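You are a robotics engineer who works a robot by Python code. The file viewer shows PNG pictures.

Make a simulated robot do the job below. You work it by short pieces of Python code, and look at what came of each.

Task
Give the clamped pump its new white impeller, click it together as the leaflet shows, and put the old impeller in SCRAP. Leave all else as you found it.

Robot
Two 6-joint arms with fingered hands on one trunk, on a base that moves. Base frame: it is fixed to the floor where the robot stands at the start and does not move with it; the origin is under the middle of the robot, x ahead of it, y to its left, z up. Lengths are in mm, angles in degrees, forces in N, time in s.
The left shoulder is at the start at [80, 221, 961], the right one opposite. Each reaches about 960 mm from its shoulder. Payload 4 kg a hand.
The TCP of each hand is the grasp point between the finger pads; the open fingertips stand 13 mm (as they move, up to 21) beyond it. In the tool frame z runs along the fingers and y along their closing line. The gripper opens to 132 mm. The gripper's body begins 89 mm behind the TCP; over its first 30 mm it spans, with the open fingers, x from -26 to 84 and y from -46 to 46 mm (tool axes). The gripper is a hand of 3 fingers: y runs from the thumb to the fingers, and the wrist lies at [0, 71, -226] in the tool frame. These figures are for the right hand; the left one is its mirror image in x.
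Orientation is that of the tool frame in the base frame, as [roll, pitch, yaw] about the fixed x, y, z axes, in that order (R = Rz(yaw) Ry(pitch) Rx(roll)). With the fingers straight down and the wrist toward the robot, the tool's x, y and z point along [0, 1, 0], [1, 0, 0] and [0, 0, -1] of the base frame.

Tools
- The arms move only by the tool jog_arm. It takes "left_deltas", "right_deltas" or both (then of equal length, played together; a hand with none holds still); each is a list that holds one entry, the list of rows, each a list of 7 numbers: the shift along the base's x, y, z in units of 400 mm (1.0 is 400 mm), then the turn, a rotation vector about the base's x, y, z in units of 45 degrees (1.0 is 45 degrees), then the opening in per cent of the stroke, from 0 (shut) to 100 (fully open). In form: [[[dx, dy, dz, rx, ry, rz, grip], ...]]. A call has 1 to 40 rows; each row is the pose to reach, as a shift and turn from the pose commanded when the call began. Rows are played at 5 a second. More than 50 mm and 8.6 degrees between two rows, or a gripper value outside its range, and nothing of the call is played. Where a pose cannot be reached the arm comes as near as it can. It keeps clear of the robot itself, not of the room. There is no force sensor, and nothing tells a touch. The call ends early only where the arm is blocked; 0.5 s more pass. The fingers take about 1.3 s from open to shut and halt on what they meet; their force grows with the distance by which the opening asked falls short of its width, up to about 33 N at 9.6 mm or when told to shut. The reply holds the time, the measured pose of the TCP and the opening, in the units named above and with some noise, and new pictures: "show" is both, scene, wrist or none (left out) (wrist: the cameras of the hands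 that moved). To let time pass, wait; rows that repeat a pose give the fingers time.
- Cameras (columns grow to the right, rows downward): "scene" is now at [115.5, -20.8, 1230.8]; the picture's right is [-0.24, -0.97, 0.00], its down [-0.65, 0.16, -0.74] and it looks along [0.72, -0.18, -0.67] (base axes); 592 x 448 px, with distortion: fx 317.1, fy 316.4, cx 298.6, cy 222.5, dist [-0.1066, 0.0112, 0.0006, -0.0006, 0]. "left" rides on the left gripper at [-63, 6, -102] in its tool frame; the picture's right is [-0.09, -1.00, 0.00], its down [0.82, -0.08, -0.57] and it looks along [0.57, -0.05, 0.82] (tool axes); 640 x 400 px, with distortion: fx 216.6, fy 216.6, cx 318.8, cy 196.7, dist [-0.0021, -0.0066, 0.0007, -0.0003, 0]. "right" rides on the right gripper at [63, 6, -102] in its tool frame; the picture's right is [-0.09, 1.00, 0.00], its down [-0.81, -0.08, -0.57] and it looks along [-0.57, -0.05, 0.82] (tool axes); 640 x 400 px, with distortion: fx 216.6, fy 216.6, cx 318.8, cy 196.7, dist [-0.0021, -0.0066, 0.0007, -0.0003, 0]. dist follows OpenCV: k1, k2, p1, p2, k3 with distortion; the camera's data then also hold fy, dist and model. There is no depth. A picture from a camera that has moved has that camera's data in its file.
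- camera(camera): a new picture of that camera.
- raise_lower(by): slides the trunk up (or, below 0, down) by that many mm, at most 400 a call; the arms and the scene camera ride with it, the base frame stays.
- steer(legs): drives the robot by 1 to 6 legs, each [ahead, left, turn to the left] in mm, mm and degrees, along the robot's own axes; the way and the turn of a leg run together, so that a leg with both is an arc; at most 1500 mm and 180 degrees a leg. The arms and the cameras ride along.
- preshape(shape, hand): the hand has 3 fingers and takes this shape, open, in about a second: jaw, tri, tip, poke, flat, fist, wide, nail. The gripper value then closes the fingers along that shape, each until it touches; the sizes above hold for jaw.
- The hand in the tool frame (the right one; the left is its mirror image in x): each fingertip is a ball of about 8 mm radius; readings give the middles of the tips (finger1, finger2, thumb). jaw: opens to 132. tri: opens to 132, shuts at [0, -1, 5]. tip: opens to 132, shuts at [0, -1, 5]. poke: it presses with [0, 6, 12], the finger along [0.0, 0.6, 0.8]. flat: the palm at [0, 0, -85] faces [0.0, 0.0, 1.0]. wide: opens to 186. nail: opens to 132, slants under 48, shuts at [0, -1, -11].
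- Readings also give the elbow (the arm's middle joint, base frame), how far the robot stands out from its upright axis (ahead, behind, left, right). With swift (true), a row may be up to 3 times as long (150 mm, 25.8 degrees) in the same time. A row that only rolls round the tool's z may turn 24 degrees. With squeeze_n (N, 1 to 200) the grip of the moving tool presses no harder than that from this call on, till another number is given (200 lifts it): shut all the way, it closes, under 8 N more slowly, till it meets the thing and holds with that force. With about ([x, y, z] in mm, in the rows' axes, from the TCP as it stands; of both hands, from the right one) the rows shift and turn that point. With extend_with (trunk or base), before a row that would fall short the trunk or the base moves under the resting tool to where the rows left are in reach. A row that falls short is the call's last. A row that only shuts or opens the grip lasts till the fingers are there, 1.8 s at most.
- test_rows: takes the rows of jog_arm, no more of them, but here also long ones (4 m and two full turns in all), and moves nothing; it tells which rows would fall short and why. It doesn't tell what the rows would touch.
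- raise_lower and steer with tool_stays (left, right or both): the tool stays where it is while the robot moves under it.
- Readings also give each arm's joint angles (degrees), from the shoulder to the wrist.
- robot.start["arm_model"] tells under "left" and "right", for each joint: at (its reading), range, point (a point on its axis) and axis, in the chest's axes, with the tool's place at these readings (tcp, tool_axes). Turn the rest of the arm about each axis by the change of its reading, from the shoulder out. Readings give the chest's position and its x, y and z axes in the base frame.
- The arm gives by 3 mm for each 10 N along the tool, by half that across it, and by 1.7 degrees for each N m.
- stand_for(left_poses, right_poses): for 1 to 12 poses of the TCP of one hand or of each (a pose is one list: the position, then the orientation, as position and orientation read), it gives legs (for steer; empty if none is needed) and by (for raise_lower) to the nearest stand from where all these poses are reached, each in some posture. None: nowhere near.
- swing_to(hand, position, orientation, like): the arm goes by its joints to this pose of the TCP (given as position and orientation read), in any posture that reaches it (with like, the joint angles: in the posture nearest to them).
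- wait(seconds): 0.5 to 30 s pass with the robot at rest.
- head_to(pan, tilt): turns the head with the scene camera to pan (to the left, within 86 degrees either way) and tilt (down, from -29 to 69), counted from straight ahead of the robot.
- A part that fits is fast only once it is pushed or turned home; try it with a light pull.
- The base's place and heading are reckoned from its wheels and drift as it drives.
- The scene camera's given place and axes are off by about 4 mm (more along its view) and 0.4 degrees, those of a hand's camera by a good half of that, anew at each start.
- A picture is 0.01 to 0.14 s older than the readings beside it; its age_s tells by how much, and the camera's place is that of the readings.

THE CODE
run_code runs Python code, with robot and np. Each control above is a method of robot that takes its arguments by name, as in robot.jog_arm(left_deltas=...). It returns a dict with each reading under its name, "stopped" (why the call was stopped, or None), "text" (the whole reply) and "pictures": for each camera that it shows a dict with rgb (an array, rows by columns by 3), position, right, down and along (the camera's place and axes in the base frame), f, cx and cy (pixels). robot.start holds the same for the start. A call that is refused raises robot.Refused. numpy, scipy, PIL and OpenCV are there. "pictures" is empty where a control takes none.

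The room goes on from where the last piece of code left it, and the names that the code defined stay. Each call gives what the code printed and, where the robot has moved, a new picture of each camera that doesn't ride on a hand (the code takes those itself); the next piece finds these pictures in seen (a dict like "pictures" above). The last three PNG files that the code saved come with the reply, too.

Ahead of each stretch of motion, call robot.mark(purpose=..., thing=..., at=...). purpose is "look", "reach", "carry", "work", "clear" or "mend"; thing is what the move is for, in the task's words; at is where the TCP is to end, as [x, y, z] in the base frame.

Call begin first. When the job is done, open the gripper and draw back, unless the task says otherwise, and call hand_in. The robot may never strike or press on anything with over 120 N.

Request:
begin()

```text
The code runs in /workdir/runs/start0.
clock: 0.0
left_position: [589.8, 90.6, 429.7]
left_orientation: [152.1, 6.8, 88.5]
left_finger_gap: 132.0
left_shape: jaw
left_fingertips: [[-12.3, 73.9, 4.7], [12.1, 73.1, 4.3], [-0.4, -75.2, 4.4]]
left_joint angles: [-12.3, 15.3, 0.0, 89.8, 9.7, -115.3, 13.2]
left_elbow: [211.1, 192.1, 612.4]
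right_position: [251.7, -228.8, 1038.6]
right_orientation: [-179.9, 0.0, 90.0]
right_finger_gap: 131.7
right_shape: jaw
right_fingertips: [[11.7, 74.0, 4.7], [-11.7, 74.3, 5.2], [0.3, -74.5, 4.5]]
right_joint angles: [1.9, 82.3, 0.0, 127.6, 1.3, 110.2, -1.0]
right_elbow: [459.0, -233.0, 949.8]
trunk travel left (down, up): [-214.0, 626.0]
robot x, y, heading: [0.1, 0.1, 0.2]
stands out: [669.0, 290.0, 306.0, 295.0]
chest position: [2.9, -0.2, 960.9]
chest axes: [[1.0, 0.0, -0.0028], [0.0, 1.0, 0.0003], [0.0028, -0.0003, 1.0]]
head pan, tilt: [-14.0, 41.9]
at 0 s; pictures: scene
```

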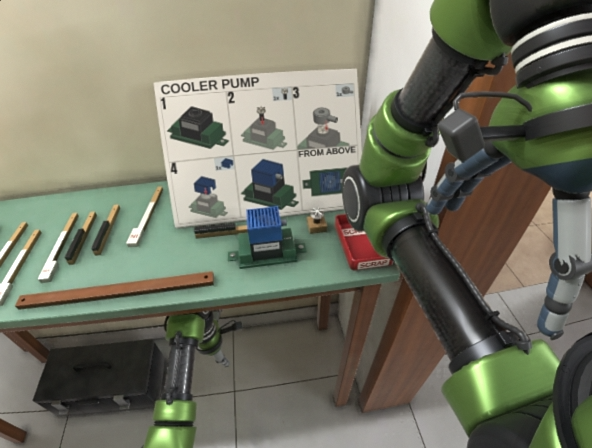

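```python
import numpy as np, cv2
from PIL import Image
print(robot.start.keys())
print(robot.start['text'])
print(robot.start['arm_model'])
p=robot.start['pictures']['scene']
print({k:v for k,v in p.items() if k!='rgb'})
def zoom(p,box,name,s=4):
    im=Image.fromarray(p['rgb']).crop(box)
    im=im.resize((im.width*s,im.height*s),Image.LANCZOS); im.save(name)
zoom(p,(140,60,400,280),'z1.png',5)
r=robot.camera(camera='right'); Image.fromarray(r['pictures']['right']['rgb']).save('r.png')
r=robot.camera(camera='left'); Image.fromarray(r['pictures']['left']['rgb']).save('l.png')
```

```text
dict_keys(['stopped', 'text', 'clock', 'left_position', 'left_orientation', 'left_finger_gap', 'left_shape', 'left_fingertips', 'left_joint angles', 'left_elbow', 'right_position', 'right_orientation', 'right_finger_gap', 'right_shape', 'right_fingertips', 'right_joint angles', 'right_elbow', 'trunk travel left (down, up)', 'robot x, y, heading', 'stands out', 'chest position', 'chest axes', 'head pan, tilt', 'pictures', 'arm_model'])
clock: 0.0
left_position: [589.8, 90.6, 429.7]
left_orientation: [152.1, 6.8, 88.5]
left_finger_gap: 132.0
left_shape: jaw
left_fingertips: [[-12.3, 73.9, 4.7], [12.1, 73.1, 4.3], [-0.4, -75.2, 4.4]]
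left_joint angles: [-12.3, 15.3, 0.0, 89.8, 9.7, -115.3, 13.2]
left_elbow: [211.1, 192.1, 612.4]
right_position: [251.7, -228.8, 1038.6]
right_orientation: [-179.9, 0.0, 90.0]
right_finger_gap: 131.7
right_shape: jaw
right_fingertips: [[11.7, 74.0, 4.7], [-11.7, 74.3, 5.2], [0.3, -74.5, 4.5]]
right_joint angles: [1.9, 82.3, 0.0, 127.6, 1.3, 110.2, -1.0]
right_elbow: [459.0, -233.0, 949.8]
trunk travel left (down, up): [-214.0, 626.0]
robot x, y, heading: [0.1, 0.1, 0.2]
stands out: [669.0, 290.0, 306.0, 295.0]
chest position: [2.9, -0.2, 960.9]
chest axes: [[1.0, 0.0, -0.0028], [0.0, 1.0, 0.0003], [0.0028, -0.0003, 1.0]]
head pan, tilt: [-14.0, 41.9]
{'left': {'at': [-12.27, 15.29, 0.0, 89.83, 9.7, -115.28, 13.24], 'range': [[-107.0, 107.0], [-66.0, 124.0], [0.0, 0.0], [2.0, 147.0], [-164.0, 164.0], [-115.0, 115.0], [-172.0, 172.0]], 'point': [[77.0, 221.2, 103.9], [77.3, 221.1, 0.3], [106.6, 214.8, -108.1], [210.7, 192.2, -351.0], [323.6, 167.7, -358.8], [542.9, 120.0, -297.5], [528.5, 112.2, -365.6]], 'axis': [[-0.0028, 0.0003, 1.0], [-0.2124, -0.9772, -0.0003], [0.0, 0.0, 0.0], [-0.2124, -0.9772, -0.0003], [-0.9426, 0.205, -0.2635], [-0.2528, -0.9538, 0.1622], [0.2054, 0.111, 0.9724]], 'slides': [False, False, False, False, False, False, False], 'tcp': [586.9, 90.9, -528.0], 'tool_axes': [[0.0296, 0.9924, -0.1195], [0.8814, 0.0305, 0.4714], [0.4715, -0.1193, -0.8738]]}, 'right': {'at': [1.89, 82.31, 0.0, 127.56, 1.29, 110.25, -1.0], 'range': [[-107.0, 107.0], [-66.0, 124.0], [0.0, 0.0], [2.0, 147.0], [-164.0, 164.0], [-115.0, 115.0], [-172.0, 172.0]], 'point': [[77.0, -220.5, 104.0], [77.3, -220.5, 0.4], [188.8, -224.2, -14.3], [453.8, -233.0, -11.1], [431.9, -232.2, 102.6], [315.6, -228.3, 304.0], [270.9, -228.4, 250.2]], 'axis': [[0.0028, -0.0003, -1.0], [-0.033, -0.9995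, 0.0002], [0.0, 0.0, 0.0], [-0.033, -0.9995, 0.0002], [-0.5002, 0.0167, 0.8657], [-0.0135, -0.9998, 0.0115], [-0.6392, -0.0002, -0.769]], 'slides': [False, False, False, False, False, False, False], 'tcp': [246.0, -228.4, 78.1], 'tool_axes': [[0.0001, 1.0, -0.0003], [1.0, -0.0001, 0.0047], [0.0047, -0.0003, -1.0]]}}
{'position': array([ 115.5,  -20.8, 1230.8]), 'right': array([-2.412e-01, -9.705e-01,  4.000e-04]), 'down': array([-0.6497,  0.1611, -0.7429]), 'along': array([ 0.7209, -0.1794, -0.6694]), 'f': 317.1, 'cx': 298.6, 'cy': 222.5, 'fy': 316.4, 'dist': array([-0.1066,  0.0112,  0.0006, -0.0006,  0.    ]), 'model': 'radial', 'age_s': 0.086}
at 0 s; pictures: z1.png, r.png, l.png
```

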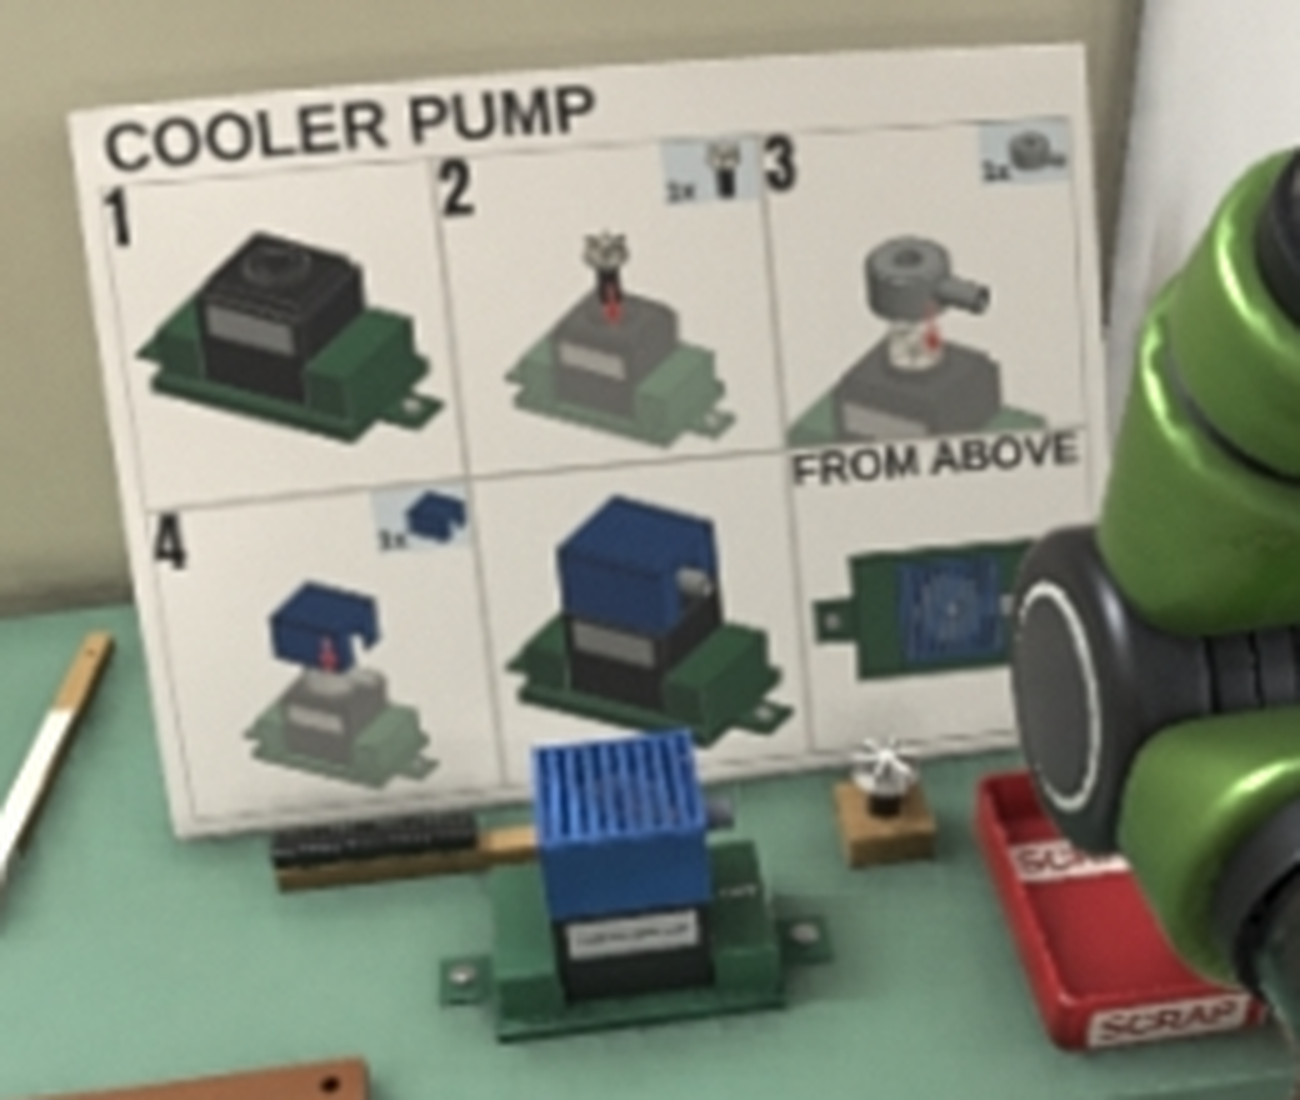

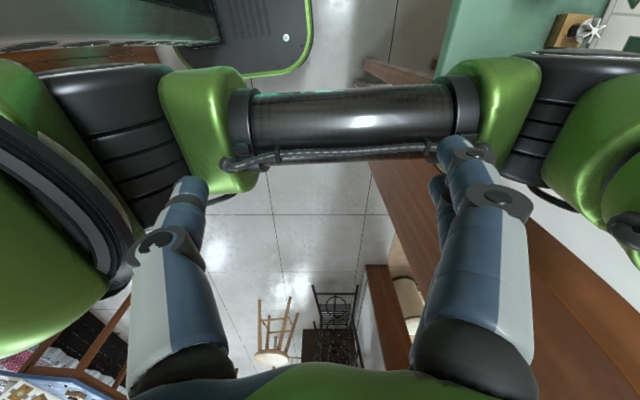

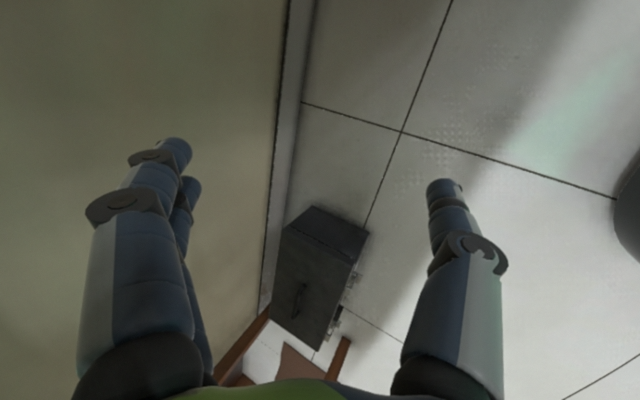

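```python
from scipy.spatial.transform import Rotation as Rot
def K(p): return np.array([[p['f'],0,p['cx']],[0,p.get('fy',p['f']),p['cy']],[0,0,1.]])
def Rc(p): return np.array([p['right'],p['down'],p['along']])
def ray(p,u,v):
    n=cv2.undistortPointsIter(np.array([[[u,v]]],float),K(p),np.array(p['dist'],float),None,None,(3,100,1e-9))[0,0]
    d=Rc(p).T@np.array([n[0],n[1],1.]); return np.array(p['position'],float),d/np.linalg.norm(d)
def onz(p,u,v,z):
    o,d=ray(p,u,v); return o+d*(z-o[2])/d[2]
def proj(p,X):
    X=np.atleast_2d(np.array(X,float)); c=(X-p['position'])@Rc(p).T
    return cv2.projectPoints(c,np.zeros(3),np.zeros(3),K(p),np.array(p['dist'],float))[0][:,0]
def tri(obs):
    A=np.zeros((3,3));b=np.zeros(3)
    for p,u,v in obs:
        o,d=ray(p,u,v);M=np.eye(3)-np.outer(d,d);A+=M;b+=M@o
    X=np.linalg.solve(A,b)
    return X,[np.round(proj(p,X)[0]-[u,v],1) for p,u,v in obs]
def avg(cam,n=6):
    ps=[robot.camera(camera=cam)['pictures'][cam] for i in range(n)]
    q=dict(ps[-1]); q['rgb']=np.mean([x['rgb'].astype(float) for x in ps],0).round().astype(np.uint8)
    for k in ['position','right','down','along']: q[k]=np.mean([x[k] for x in ps],0)
    return q
from PIL import ImageDraw
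def zoom(p,box,name,s=4,grid=10,pts=None,gamma=1.0):
    a=p['rgb']
    if gamma!=1.0: a=(255*(a/255.)**gamma).astype(np.uint8)
    im=Image.fromarray(a).crop(box)
    im=im.resize((im.width*s,im.height*s),Image.BICUBIC); d=ImageDraw.Draw(im)
    if grid:
        for u in range(-(-box[0]//grid)*grid,box[2],grid):
            x=(u-box[0]+.5)*s; d.line([x,0,x,8],fill='yellow'); d.text((x+2,8),str(u),fill='yellow')
        for v in range(-(-box[1]//grid)*grid,box[3],grid):
            y=(v-box[1]+.5)*s; d.line([0,y,8,y],fill='yellow'); d.text((10,y-5),str(v),fill='yellow')
    if pts is not None:
        for u,v in pts:
            x=(u-box[0]+.5)*s;y=(v-box[1]+.5)*s; d.ellipse([x-2,y-2,x+2,y+2],fill='red')
    im.save(name)
S0=avg('scene',10); R0=avg('right',8)
zoom(S0,(215,190,355,285),'z1.png',9)
zoom(R0,(500,0,640,80),'z2.png',9)
zoom(S0,(225,75,365,225),'z3.png',8)
print(tri([(S0,316.5,212),(R0,596,32)]))
print(R0['position'])
```

```text
(array([ 599.54835811, -178.47221767,  807.50111242]), [array([-0.6, -1.7]), array([-4.1,  0.6])])
[ 257.4 -165.9 1138.1]
at 0 s; pictures: z1.png, z2.png, z3.png
```

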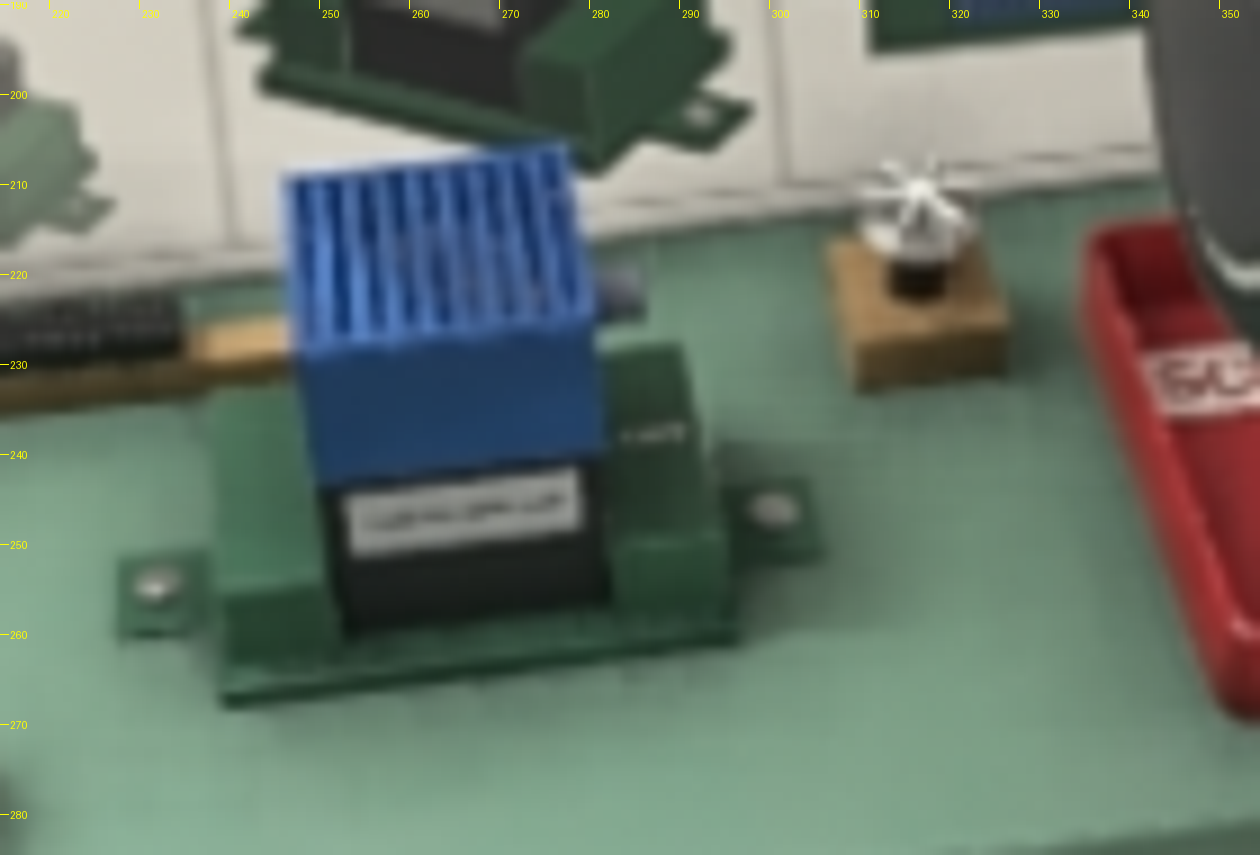

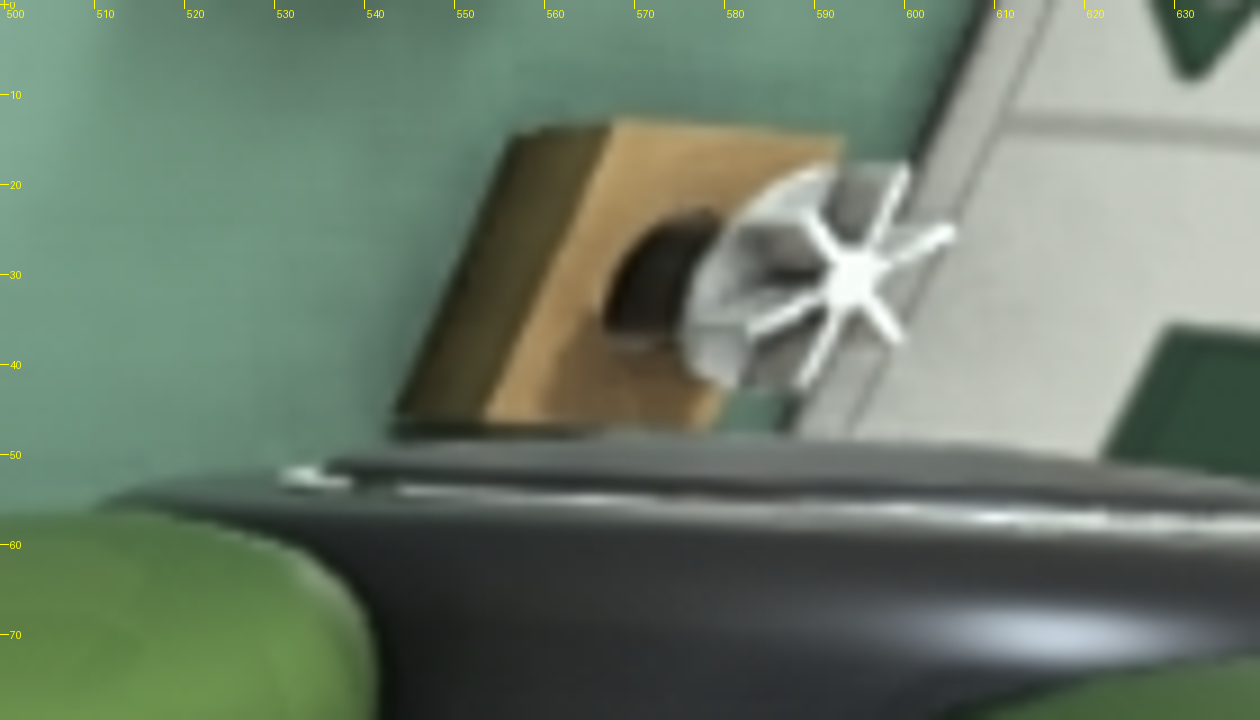

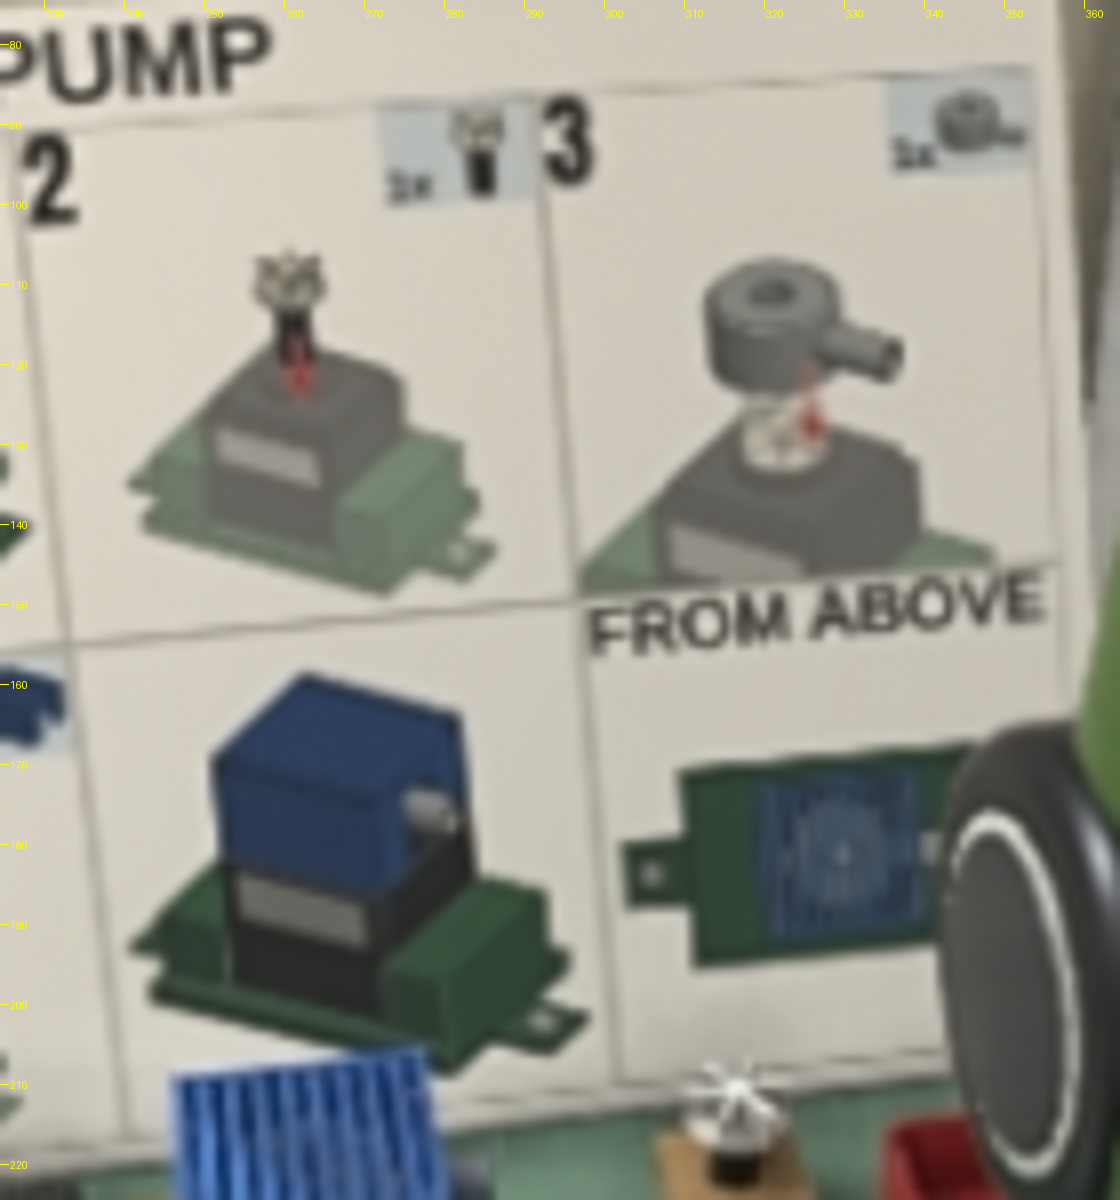

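```python
for a,b in [((316.6,210.5),(594,30.5)),((309,228),(567.5,13)),((326.5,226.3),(553.5,46)),((306.3,216.5),(593,14.5)),((309.8,233),(556.5,14.5)),((326.5,231.3),(543,46.5))]:
    print(tri([(S0,*a),(R0,*b)]))
for zt in (740,750,760):
  print(zt)
  for n,uv in dict(screwL=(232,254.5),screwR=(300.3,246),plateFL=(239.3,268),plateFR=(296.5,261),edge1=(100,320),edge2=(340,282),trayFL=(351,269),trayBL=(337,218),leafL=(176,227),leafR=(340,210)).items():
    print(' ',n,onz(S0,*uv,zt).round(1))
for z in (820,830,840,850,860):
    print(z,[onz(S0,*uv,z).round(1) for uv in [(246,209.3),(277.3,205.3),(280.6,224.5),(247.5,228.7)]])
zoom(S0,(0,0,592,448),'z1.png',2,grid=50)
```

```text
(array([ 589.63513047, -176.18157369,  816.99214845]), [array([-0.2, -0.5]), array([-1.4,  0.3])])
(array([ 575.06197469, -156.67269187,  785.75553217]), [array([-0.3, -0.6]), array([-1.4,  0.4])])
(array([ 571.87691368, -193.13704495,  786.05867519]), [array([-0.4, -0.9]), array([-2. ,  0.5])])
(array([ 606.28345287, -159.23662931,  790.53956167]), [array([-0.3, -0.6]), array([-1.5,  0.3])])
(array([ 570.26623579, -157.40346365,  775.38198492]), [array([-0.2, -0.5]), array([-1.1,  0.4])])
(array([ 570.31858559, -193.79923703,  772.06920163]), [array([-0.3, -0.5]), array([-1.2,  0.4])])
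740
  screwL [580.5   6.8 740. ]
  screwR [ 570.2 -137.7  740. ]
  plateFL [540.2  -4.1 740. ]
  plateFR [ 531.  -119.8  740. ]
  edge1 [475.9 256.5 740. ]
  edge2 [ 458.8 -188.3  740. ]
  trayFL [ 483.9 -220.4  740. ]
  trayBL [ 637.7 -243.9  740. ]
  leafL [697.3 126.4 740. ]
  leafR [ 663.9 -260.7  740. ]
750
  screwL [571.    6.2 750. ]
  screwR [ 561.  -135.4  750. ]
  plateFL [531.6  -4.5 750. ]
  plateFR [ 522.5 -117.8  750. ]
  edge1 [468.5 250.8 750. ]
  edge2 [ 451.8 -184.9  750. ]
  trayFL [ 476.4 -216.3  750. ]
  trayBL [ 627.1 -239.3  750. ]
  leafL [685.4 123.4 750. ]
  leafR [ 652.8 -255.8  750. ]
760
  screwL [561.5   5.7 760. ]
  screwR [ 551.7 -133.   760. ]
  plateFL [522.9  -4.8 760. ]
  plateFR [ 514.1 -115.8  760. ]
  edge1 [461.2 245.2 760. ]
  edge2 [ 444.8 -181.5  760. ]
  trayFL [ 468.9 -212.3  760. ]
  trayBL [ 616.4 -234.8  760. ]
  leafL [673.6 120.4 760. ]
  leafR [ 641.6 -250.9  760. ]
820 [array([622.7, -36.7, 820. ]), array([ 620. , -101.1,  820. ]), array([560.7, -95.9, 820. ]), array([564.2, -32.5, 820. ])]
830 [array([610.4, -36.3, 830. ]), array([607.7, -99.1, 830. ]), array([549.8, -94.1, 830. ]), array([553.3, -32.2, 830. ])]
840 [array([598. , -35.9, 840. ]), array([595.4, -97.2, 840. ]), array([539. , -92.3, 840. ]), array([542.3, -31.9, 840. ])]
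850 [array([585.7, -35.5, 850. ]), array([583.1, -95.2, 850. ]), array([528.1, -90.4, 850. ]), array([531.4, -31.6, 850. ])]
860 [array([573.3, -35.1, 860. ]), array([570.9, -93.3, 860. ]), array([517.3, -88.6, 860. ]), array([520.5, -31.3, 860. ])]
at 0 s; pictures: z1.png
```

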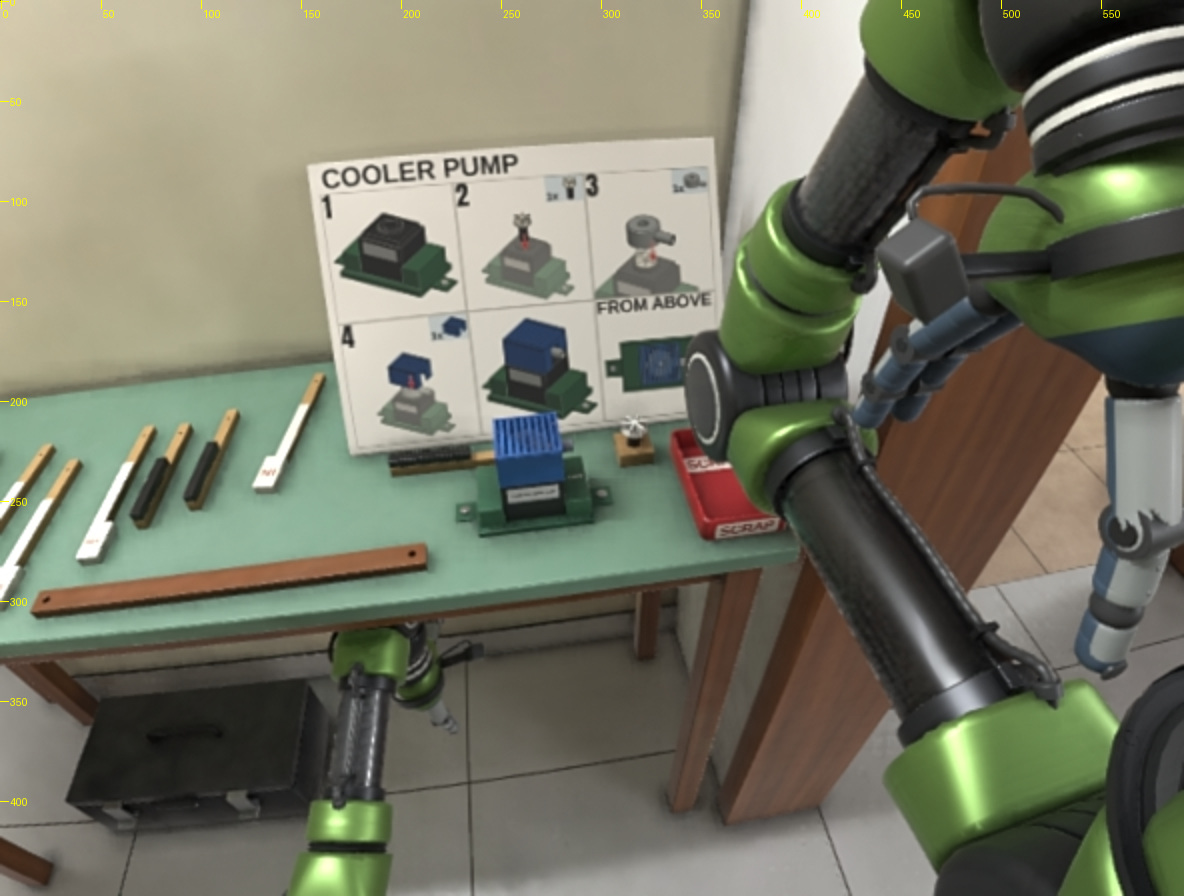

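```python
from scipy.optimize import least_squares
AM=robot.start['arm_model']
def fk(hand,q,chest=np.array([2.9,-0.2,960.9])):
    m=AM[hand]; R=np.eye(3); t=np.zeros(3); pts=[]
    for i in range(7):
        p=np.array(m['point'][i]); a=np.array(m['axis'][i]); pts.append(R@p+t+chest)
        if np.linalg.norm(a)<.5: continue
        Ri=Rot.from_rotvec(a/np.linalg.norm(a)*np.radians(q[i]-m['at'][i])).as_matrix()
        t=t+R@(p-Ri@p); R=R@Ri
    return R@np.array(m['tcp'])+t+chest, R@np.array(m['tool_axes']).T, np.array(pts)
def RR(o): return Rot.from_euler('xyz',o,degrees=True).as_matrix()
def ik(hand,P,R,chest,q0=None,n=25):
    m=AM[hand]; idx=[0,1,3,4,5,6]; lo=np.array([m['range'][i][0] for i in idx]); hi=np.array([m['range'][i][1] for i in idx])
    def full(x): q=np.zeros(7); q[idx]=x; return q
    def f(x):
        p,r,_=fk(hand,full(x),chest); return np.r_[p-P,200*Rot.from_matrix(r@R.T).as_rotvec()]
    sols=[]; rng=np.random.default_rng(0)
    starts=[np.clip(np.array(q0)[idx],lo+.01,hi-.01)] if q0 is not None else [lo+(hi-lo)*rng.random(6) for _ in range(n)]
    for s in starts:
        r=least_squares(f,s,bounds=(lo,hi),max_nfev=60)
        if r.cost<1 and not any(np.abs(full(r.x)-z).max()<2 for z in sols): sols.append(full(r.x))
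    return sols
for n,uv in dict(doorfoot=(361,411),doorfoot2=(410,404),wallfoot=(340,320),wallfoot2=(357,385),legfoot=(341,405),legfoot2=(323,329)).items(): print(n,onz(S0,*uv,0).round(0))
for n,uv in dict(tableFR=(398,270),tableBack=(160,181),tableBack2=(10,198),stickR=(213,283),stickR2=(212,271),stickL=(16,308),brushL=(195,237),brushR=(238,233),wb=(132,246)).items(): print(n,onz(S0,*uv,770).round(0))
for by in (200,350,500):
  for yaw in (90,-90,0,180):
    ch=np.array([2.9,-0.2,960.9+by])
    s=ik('right',np.array([550,-62,840]),RR([180,0,yaw]),ch,n=10)
    print(by,yaw,[(q.round(0).tolist(),fk('right',q,ch)[2][3].round(0).tolist()) for q in s])
```

```text
doorfoot [ 406. -324.    0.]
doorfoot2 [ 379. -507.   -0.]
wallfoot [ 780. -373.    0.]
wallfoot2 [ 498. -343.    0.]
legfoot [ 444. -261.    0.]
legfoot2 [ 757. -288.    0.]
tableFR [ 437. -294.  770.]
tableBack [856. 167. 770.]
tableBack2 [891. 575. 770.]
stickR [490.  45. 770.]
stickR2 [519.  46. 770.]
stickL [511. 407. 770.]
brushL [620.  77. 770.]
brushR [610. -13. 770.]
wb [624. 207. 770.]
200 90 []
200 -90 [([-22.0, 22.0, 0.0, 117.0, -14.0, -101.0, -166.0], [247.0, -155.0, 830.0])]
200 0 []
200 180 []
350 90 []
350 -90 [([-22.0, 10.0, 0.0, 106.0, -14.0, -78.0, -160.0], [178.0, -182.0, 950.0])]
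350 0 [([-11.0, 17.0, 0.0, 96.0, -140.0, 101.0, -67.0], [227.0, -194.0, 965.0]), ([-11.0, 17.0, 0.0, 96.0, 40.0, -101.0, 113.0], [227.0, -194.0, 965.0])]
350 180 []
500 90 []
500 -90 [([-22.0, 7.0, 0.0, 84.0, 163.0, 55.0, 27.0], [161.0, -189.0, 1095.0]), ([-22.0, 7.0, 0.0, 84.0, -17.0, -55.0, -153.0], [161.0, -189.0, 1095.0])]
500 0 [([-11.0, 15.0, 0.0, 73.0, -140.0, 82.0, -83.0], [215.0, -196.0, 1110.0]), ([-11.0, 15.0, 0.0, 73.0, 40.0, -82.0, 98.0], [215.0, -196.0, 1110.0])]
500 180 [([-26.0, 24.0, 0.0, 61.0, 144.0, 102.0, 114.0], [247.0, -140.0, 1133.0]), ([-26.0, 24.0, 0.0, 61.0, -36.0, -102.0, -66.0], [247.0, -140.0, 1133.0])]
at 0 s; pictures: none, as the robot has not moved
```

```python
for by in (250,320,400):
  ch=np.array([2.9,-0.2,960.9+by]); print(by)
  for P in ([550,-62,830],[550,-62,950],[580,130,790],[590,-176,810],[500,-245,800],[480,-140,785],[500,-245,900]):
    s=ik('left',np.array(P),RR([180,0,-94]),ch,q0=[-30,10,0,100,10,-70,150])
    print('  ',P,[(q.round(0).tolist(),fk('left',q,ch)[2][3].round(0).tolist()) for q in s])
q0=np.array(robot.start['left_joint angles'])
print(fk('left',q0))
zoom(S0,(130,260,290,448),'z1.png',6)
```

```text
250
   [550, -62, 830] []
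   [550, -62, 950] []
   [580, 130, 790] []
   [590, -176, 810] []
   [500, -245, 800] []
   [480, -140, 785] []
   [500, -245, 900] []
320
   [550, -62, 830] []
   [550, -62, 950] []
   [580, 130, 790] []
   [590, -176, 810] []
   [500, -245, 800] []
   [480, -140, 785] []
   [500, -245, 900] []
400
   [550, -62, 830] []
   [550, -62, 950] []
   [580, 130, 790] []
   [590, -176, 810] []
   [500, -245, 800] []
   [480, -140, 785] []
   [500, -245, 900] []
(array([589.65100967,  90.38906558, 432.77829436]), array([[ 0.03077804,  0.88171871,  0.47082818],
       [ 0.99236443,  0.02938059, -0.11987535],
       [-0.11949778,  0.4708748 , -0.87408347]]), array([[  79.9       ,  221.        , 1064.8       ],
       [  80.19996391,  220.89999482,  961.1999999 ],
       [ 109.51516312,  214.58078368,  852.80522758],
       [ 213.64477308,  191.9176053 ,  609.92380657],
       [ 326.52926613,  167.35909909,  602.08346203],
       [ 545.82514965,  119.53966125,  663.30508269],
       [ 531.37474401,  111.75919853,  595.21352538]]))
at 0 s; pictures: z1.png
```

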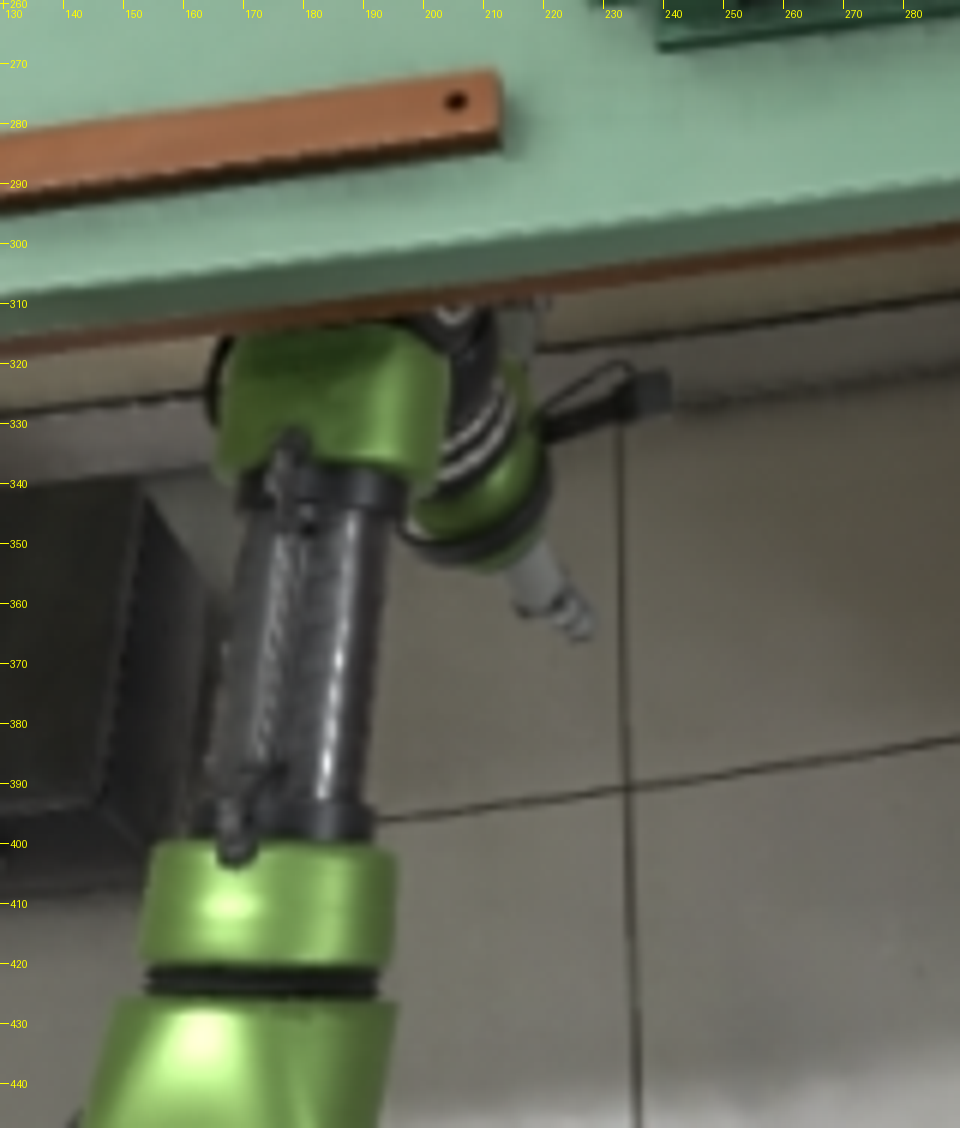

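```python
for by in (250,320,400):
  ch=np.array([2.9,-0.2,960.9+by]); print(by)
  for P in ([550,-62,830],[550,-62,950],[580,130,790],[590,-176,810],[500,-245,800],[480,-140,785],[500,-245,900]):
    s=ik('left',np.array(P),RR([180,0,-94]),ch,n=8)
    print('  ',P,[(q.round(0).tolist(),fk('left',q,ch)[2][3].round(0).tolist()) for q in s])
```

```text
250
   [550, -62, 830] [([-35.0, 24.0, 0.0, 102.0, 161.0, 90.0, 25.0], [235.0, 114.0, 884.0])]
   [550, -62, 950] [([-35.0, 35.0, 0.0, 107.0, 160.0, 106.0, 19.0], [284.0, 79.0, 927.0])]
   [580, 130, 790] []
   [590, -176, 810] [([-42.0, 37.0, 0.0, 75.0, 157.0, 80.0, 35.0], [274.0, 49.0, 937.0])]
   [500, -245, 800] [([-53.0, 35.0, 0.0, 77.0, 151.0, 85.0, 44.0], [230.0, 23.0, 928.0])]
   [480, -140, 785] [([-47.0, 21.0, 0.0, 99.0, 154.0, 88.0, 37.0], [195.0, 97.0, 874.0])]
   [500, -245, 900] [([-53.0, 42.0, 0.0, 84.0, 151.0, 96.0, 38.0], [249.0, -1.0, 957.0])]
320
   [550, -62, 830] [([-35.0, 20.0, 0.0, 96.0, 161.0, 81.0, 28.0], [213.0, 129.0, 941.0])]
   [550, -62, 950] [([-35.0, 28.0, 0.0, 105.0, 161.0, 97.0, 22.0], [254.0, 100.0, 969.0])]
   [580, 130, 790] []
   [590, -176, 810] [([-42.0, 35.0, 0.0, 68.0, 155.0, 71.0, 39.0], [264.0, 57.0, 996.0])]
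   [500, -245, 800] [([-53.0, 33.0, 0.0, 70.0, 150.0, 76.0, 49.0], [223.0, 33.0, 988.0])]
   [480, -140, 785] [([-47.0, 17.0, 0.0, 91.0, 153.0, 79.0, 41.0], [182.0, 112.0, 935.0])]
   [500, -245, 900] [([-53.0, 37.0, 0.0, 80.0, 151.0, 88.0, 42.0], [235.0, 17.0, 1005.0])]
400
   [550, -62, 830] [([-35.0, 17.0, 0.0, 87.0, 159.0, 69.0, 32.0], [199.0, 138.0, 1013.0])]
   [550, -62, 950] [([-35.0, 22.0, 0.0, 100.0, 161.0, 86.0, 26.0], [225.0, 121.0, 1028.0])]
   [580, 130, 790] []
   [590, -176, 810] [([-42.0, 35.0, 0.0, 54.0, 153.0, 59.0, 46.0], [265.0, 57.0, 1077.0])]
   [500, -245, 800] [([-53.0, 33.0, 0.0, 56.0, 148.0, 64.0, 57.0], [223.0, 32.0, 1068.0])]
   [480, -140, 785] [([-47.0, 16.0, 0.0, 80.0, 152.0, 68.0, 48.0], [176.0, 118.0, 1012.0])]
   [500, -245, 900] [([-53.0, 33.0, 0.0, 72.0, 150.0, 79.0, 48.0], [225.0, 31.0, 1070.0])]
at 0 s; pictures: none, as the robot has not moved
```

```python
for by in (250,320):
  ch=np.array([2.9,-0.2,960.9+by]); print(by)
  for P,yaw in (([550,-62,830],-94),([550,-62,950],-94),([580,130,790],-80),([570,70,790],-94),([590,-176,810],-94),([500,-245,800],-94),([480,-140,785],-94),([500,-245,900],-94),([480,0,940],-94),([380,150,880],-70)):
    s=ik('left',np.array(P),RR([180,0,yaw]),ch,q0=[-35,20,0,96,-19,-81,-152])
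    print('  ',P,[(q.round(0).tolist(),fk('left',q,ch)[2][3].round(0).tolist()) for q in s])
# apron estimate: lower edge pixel on a plane just behind the table edge
for uv in [(180,311),(250,302)]:
    o,d=ray(S0,*uv); print([ (o+d*(x-o[0])/d[0]).round(0) for x in (460,480,500)])
for uv in [(180,302),(250,294),(180,308.5),(250,299)]:
    o,d=ray(S0,*uv); print(uv,onz(S0,*uv,770).round(0),[ (o+d*(x-o[0])/d[0]).round(0) for x in (445,)])
print(proj(S0,fk('left',q0)[2][3:]))
```

```text
250
   [550, -62, 830] [([-35.0, 24.0, 0.0, 102.0, -19.0, -90.0, -155.0], [235.0, 114.0, 885.0])]
   [550, -62, 950] [([-35.0, 35.0, 0.0, 107.0, -20.0, -106.0, -161.0], [284.0, 79.0, 927.0])]
   [580, 130, 790] [([-14.0, 15.0, 0.0, 108.0, -15.0, -86.0, -160.0], [212.0, 189.0, 860.0])]
   [570, 70, 790] [([-19.0, 15.0, 0.0, 108.0, -10.0, -84.0, -167.0], [210.0, 176.0, 860.0])]
   [590, -176, 810] [([-42.0, 37.0, 0.0, 75.0, -23.0, -80.0, -145.0], [274.0, 49.0, 937.0])]
   [500, -245, 800] [([-53.0, 35.0, 0.0, 77.0, -29.0, -85.0, -136.0], [230.0, 23.0, 928.0])]
   [480, -140, 785] [([-47.0, 21.0, 0.0, 99.0, -26.0, -88.0, -143.0], [195.0, 97.0, 874.0])]
   [500, -245, 900] [([-53.0, 42.0, 0.0, 84.0, -29.0, -96.0, -142.0], [249.0, -1.0, 957.0])]
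   [480, 0, 940] [([-33.0, 25.0, 0.0, 126.0, -20.0, -113.0, -165.0], [241.0, 116.0, 887.0])]
   [380, 150, 880] []
320
   [550, -62, 830] [([-35.0, 20.0, 0.0, 96.0, -19.0, -81.0, -152.0], [213.0, 129.0, 941.0])]
   [550, -62, 950] [([-35.0, 28.0, 0.0, 105.0, -19.0, -97.0, -158.0], [254.0, 100.0, 969.0])]
   [580, 130, 790] [([-14.0, 11.0, 0.0, 101.0, -15.0, -75.0, -158.0], [189.0, 195.0, 921.0])]
   [570, 70, 790] [([-19.0, 11.0, 0.0, 101.0, -10.0, -73.0, -165.0], [187.0, 184.0, 922.0])]
   [590, -176, 810] [([-42.0, 35.0, 0.0, 68.0, -25.0, -71.0, -141.0], [265.0, 57.0, 996.0])]
   [500, -245, 800] [([-53.0, 33.0, 0.0, 70.0, -30.0, -76.0, -131.0], [223.0, 33.0, 988.0])]
   [480, -140, 785] [([-47.0, 17.0, 0.0, 91.0, -27.0, -79.0, -139.0], [182.0, 112.0, 935.0])]
   [500, -245, 900] [([-53.0, 37.0, 0.0, 80.0, -29.0, -88.0, -138.0], [235.0, 17.0, 1005.0])]
   [480, 0, 940] [([-33.0, 16.0, 0.0, 123.0, -19.0, -102.0, -161.0], [199.0, 144.0, 932.0])]
   [380, 150, 880] [([-22.0, -10.0, 0.0, 142.0, -26.0, -99.0, -150.0], [54.0, 232.0, 905.0])]
[array([460., 110., 746.]), array([480., 118., 718.]), array([500., 125., 690.])]
[array([460., -14., 733.]), array([480., -14., 704.]), array([500., -13., 675.])]
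(180, 302) [462. 104. 770.] [array([445.,  98., 792.])]
(250, 294) [451. -17. 770.] [array([445., -17., 778.])]
(180, 308.5) [448. 104. 770.] [array([445., 102., 775.])]
(250, 299) [440. -15. 770.] [array([445., -15., 764.])]
[[153.22199078 494.17202865]
 [169.51004902 420.95407358]
 [186.21469911 299.35673154]
 [197.11552512 321.16678816]]
at 0 s; pictures: none, as the robot has not moved
```

```python
from scipy.interpolate import PchipInterpolator, CubicSpline
from scipy.spatial.transform import Slerp
def rows_from(poses,P0,R0_):
    rows=[]
    for P,R,g in poses:
        rv=Rot.from_matrix(R@R0_.T).as_rotvec()
        rows.append([*((P-P0)/400).tolist(),*(np.degrees(rv)/45).tolist(),float(g)])
    return rows
def steps(poses,P0,R0_):
    out=[];P,R=P0,R0_
    for p,r,g in poses:
        out.append((np.linalg.norm(p-P),np.degrees(Rot.from_matrix(r@R.T).magnitude())));P,R=p,r
    return np.array(out)
def handpts(P,R,gap):
    h=gap/2+16
    loc=np.array([[0,-h,13],[0,h,13],[-84,6,-102],[0,-84,-40],[0,82,-40],[28,0,-100]],float)
    return P+loc@R.T
Q=np.array([q0,[-12.5,2,0,96,7,-112,0],[-15,-18,0,112,0,-106,-45],[-20,-34,0,122,-8,-102,-100]],float)
T=[0,.27,.6,1]
sp=PchipInterpolator(T,Q)
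N=18
s=np.linspace(0,1,N+1)[1:]; s=0.65*s+0.35*(3*s**2-2*s**3)
Pm,Rm,_=fk('left',q0)
poses=[]
for si in s:
    P,R,pts=fk('left',sp(si)); g=100-36*si
    poses.append((P,R,g))
    hp=handpts(P,R,g*1.32)
    print(np.round(si,2),'tcp',P.round(0),'wrist',pts[5].round(0),'elbow',pts[3].round(0),'maxx',hp[:,0].max().round(0),'eul',Rot.from_matrix(R).as_euler('xyz',degrees=True).round(0))
print(steps(poses,Pm,Rm).max(0))
rows1=rows_from(poses,Pm,Rm)
print(robot.test_rows(left_deltas=[rows1])['text'])
```

```text
0.04 tcp [577.  93. 421.] wrist [536. 122. 652.] elbow [203. 194. 606.] maxx 655.0 eul [152.   7.  88.]
0.08 tcp [562.  95. 408.] wrist [524. 124. 640.] elbow [190. 197. 602.] maxx 639.0 eul [153.   7.  87.]
0.13 tcp [545.  97. 396.] wrist [510. 127. 628.] elbow [175. 200. 597.] maxx 621.0 eul [153.   7.  84.]
0.19 tcp [526.  98. 383.] wrist [494. 130. 615.] elbow [158. 204. 593.] maxx 601.0 eul [154.   7.  82.]
0.25 tcp [505.  99. 371.] wrist [475. 134. 603.] elbow [139. 208. 589.] maxx 578.0 eul [154.   7.  78.]
0.31 tcp [480.  99. 361.] wrist [453. 138. 593.] elbow [118. 213. 586.] maxx 551.0 eul [154.   7.  73.]
0.37 tcp [453.  97. 354.] wrist [428. 141. 585.] elbow [ 92. 218. 585.] maxx 519.0 eul [153.   8.  66.]
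0.43 tcp [422.  92. 352.] wrist [400. 145. 582.] elbow [ 66. 224. 585.] maxx 482.0 eul [151.   8.  57.]
0.5 tcp [389.  88. 352.] wrist [373. 148. 580.] elbow [ 39. 231. 587.] maxx 440.0 eul [150.   8.  46.]
0.57 tcp [355.  86. 353.] wrist [348. 151. 580.] elbow [ 15. 238. 590.] maxx 396.0 eul [149.   8.  36.]
0.63 tcp [322.  86. 352.] wrist [327. 154. 579.] elbow [ -5. 244. 595.] maxx 354.0 eul [148.   9.  26.]
0.69 tcp [291.  89. 352.] wrist [308. 156. 578.] elbow [-22. 250. 600.] maxx 317.0 eul [148.   9.  17.]
0.75 tcp [261.  93. 353.] wrist [291. 158. 578.] elbow [-38. 256. 605.] maxx 295.0 eul [148.  10.   8.]
0.81 tcp [233.  99. 354.] wrist [275. 160. 579.] elbow [-52. 262. 611.] maxx 276.0 eul [148.  11.  -0.]
0.87 tcp [207. 107. 356.] wrist [262. 162. 579.] elbow [-63. 268. 616.] maxx 259.0 eul [147.  12.  -8.]
0.92 tcp [185. 115. 358.] wrist [251. 163. 580.] elbow [-73. 273. 621.] maxx 244.0 eul [147.  13. -16.]
0.96 tcp [166. 124. 359.] wrist [241. 164. 580.] elbow [-80. 278. 625.] maxx 230.0 eul [146.  14. -23.]
1.0 tcp [150. 133. 361.] wrist [234. 165. 580.] elbow [-86. 282. 629.] maxx 219.0 eul [146.  15. -29.]
[34.06846199 10.42870129]
every row is in reach
left fingertips at the last pose, as now bent (base frame): [[117.0, 78.0, 398.0], [137.0, 67.0, 392.0], [167.0, 192.0, 315.0]]
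at 0 s; pictures: scene
```

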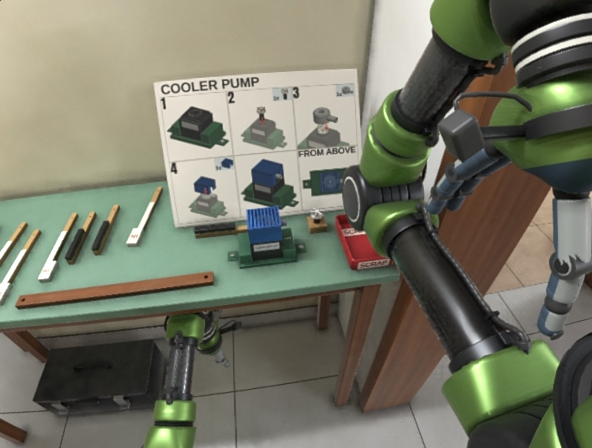

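```python
Q=np.array([q0,[-12.5,3,0,97,8,-112,2],[-15,-11,0,112,2,-108,-35],[-18,-19,0,124,-5,-106,-78]],float)
T=[0,.3,.65,1]
sp=PchipInterpolator(T,Q)
N=17
s=np.linspace(0,1,N+1)[1:]; s=0.65*s+0.35*(3*s**2-2*s**3)
poses=[]
for si in s:
    P,R,pts=fk('left',sp(si)); g=100-34*si
    poses.append((P,R,g))
    hp=handpts(P,R,g*1.32)
    print(np.round(si,2),'tcp',P.round(0),'wrist',pts[5].round(0),'elbow',pts[3].round(0),'maxx',hp[:,0].max().round(0),'eul',Rot.from_matrix(R).as_euler('xyz',degrees=True).round(0))
print(steps(poses,Pm,Rm).max(0))
rows1=rows_from(poses,Pm,Rm)
print(robot.test_rows(left_deltas=[rows1])['text'])
```

```text
0.04 tcp [578.  92. 422.] wrist [536. 122. 653.] elbow [203. 194. 606.] maxx 656.0 eul [152.   7.  88.]
0.09 tcp [565.  94. 412.] wrist [525. 124. 643.] elbow [191. 197. 602.] maxx 642.0 eul [153.   7.  87.]
0.14 tcp [550.  95. 402.] wrist [512. 127. 633.] elbow [178. 200. 598.] maxx 626.0 eul [153.   7.  85.]
0.2 tcp [535.  96. 393.] wrist [497. 129. 624.] elbow [163. 203. 594.] maxx 609.0 eul [153.   7.  83.]
0.26 tcp [518.  96. 385.] wrist [482. 132. 616.] elbow [147. 206. 591.] maxx 591.0 eul [152.   7.  80.]
0.33 tcp [501.  95. 379.] wrist [465. 135. 609.] elbow [130. 210. 588.] maxx 572.0 eul [152.   8.  76.]
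0.4 tcp [483.  92. 377.] wrist [446. 137. 606.] elbow [111. 214. 586.] maxx 550.0 eul [150.   8.  71.]
0.47 tcp [463.  86. 378.] wrist [426. 139. 605.] elbow [ 92. 218. 585.] maxx 525.0 eul [149.   8.  63.]
0.53 tcp [443.  79. 382.] wrist [407. 140. 607.] elbow [ 74. 223. 584.] maxx 498.0 eul [147.   7.  54.]
0.6 tcp [423.  74. 387.] wrist [390. 140. 611.] elbow [ 58. 227. 585.] maxx 470.0 eul [145.   6.  45.]
0.67 tcp [404.  70. 393.] wrist [375. 141. 616.] elbow [ 44. 231. 586.] maxx 444.0 eul [144.   5.  37.]
0.74 tcp [387.  67. 398.] wrist [363. 142. 621.] elbow [ 33. 234. 588.] maxx 418.0 eul [144.   4.  29.]
0.8 tcp [370.  65. 403.] wrist [352. 142. 626.] elbow [ 23. 238. 589.] maxx 393.0 eul [143.   3.  22.]
0.86 tcp [354.  65. 409.] wrist [342. 142. 632.] elbow [ 15. 241. 591.] maxx 369.0 eul [143.   2.  14.]
0.91 tcp [340.  66. 413.] wrist [334. 143. 637.] elbow [  8. 243. 592.] maxx 362.0 eul [144.   1.   7.]
0.96 tcp [328.  68. 418.] wrist [328. 143. 642.] elbow [  3. 246. 593.] maxx 355.0 eul [144.   0.   1.]
1.0 tcp [318.  71. 422.] wrist [323. 142. 647.] elbow [ -1. 247. 594.] maxx 350.0 eul [145.  -0.  -5.]
[21.79991556  8.82442721]
every row is in reach
left fingertips at the last pose, as now bent (base frame): [[300.0, 9.0, 458.0], [324.0, 7.0, 458.0], [322.0, 130.0, 373.0]]
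at 0 s; pictures: scene
```

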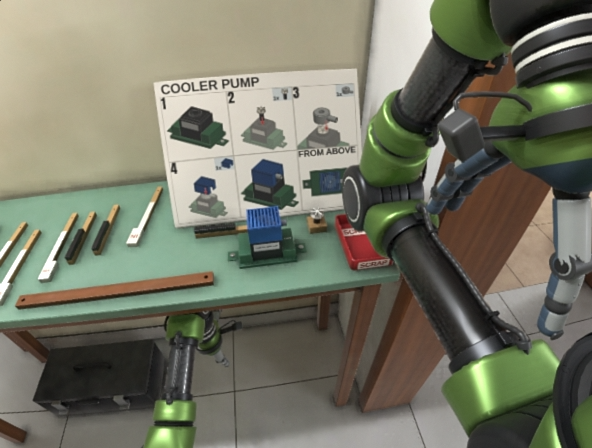

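```python
N=19
s=np.linspace(0,1,N+1)[1:]; s=0.65*s+0.35*(3*s**2-2*s**3)
poses=[(*fk('left',sp(si))[:2],100-34*si) for si in s]
print(steps(poses,Pm,Rm).max(0))
robot.mark(purpose='reach',thing='blue cover of the pump',at=[318,71,420])
r=robot.jog_arm(left_deltas=[rows_from(poses,Pm,Rm)],show='scene')
print(r['text'])
Image.fromarray(r['pictures']['scene']['rgb']).save('a.png')
if not r['stopped']:
    robot.mark(purpose='look',thing='headroom over the table',at=r['left_position'])
    r=robot.head_to(pan=-8,tilt=-5)
```

```text
[19.51809604  7.92214149]
clock: 4.4
left_position: [317.2, 70.0, 419.1]
left_orientation: [145.1, -0.3, -4.8]
left_finger_gap: 82.1
left_shape: jaw
left_fingertips: [[-11.5, 49.5, 4.8], [11.7, 49.5, 5.5], [0.4, -50.3, 4.0]]
left_joint angles: [-18.2, -19.1, 0.0, 123.9, -5.3, -105.6, -77.9]
left_elbow: [-1.2, 249.5, 596.7]
right_position: [252.0, -228.8, 1038.6]
right_orientation: [-179.9, 0.0, 90.0]
right_finger_gap: 131.7
right_shape: jaw
right_fingertips: [[11.7, 74.0, 4.7], [-11.7, 74.3, 5.2], [0.3, -74.5, 4.5]]
right_joint angles: [1.9, 82.2, 0.0, 127.4, 1.3, 110.4, -1.0]
right_elbow: [457.9, -236.5, 946.3]
left joints allow a turn about the tool's z of: [80.0, -10.0]
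trunk travel left (down, up): [-214.0, 626.0]
robot x, y, heading: [0.1, 0.1, 0.2]
stands out: [529.0, 290.0, 312.0, 295.0]
chest position: [3.0, 0.5, 961.2]
chest axes: [[1.0, 0.0, -0.0019], [0.0, 1.0, 0.0001], [0.0019, -0.0001, 1.0]]
head pan, tilt: [-14.0, 41.9]
at 6 s; pictures: scene, a.png
```

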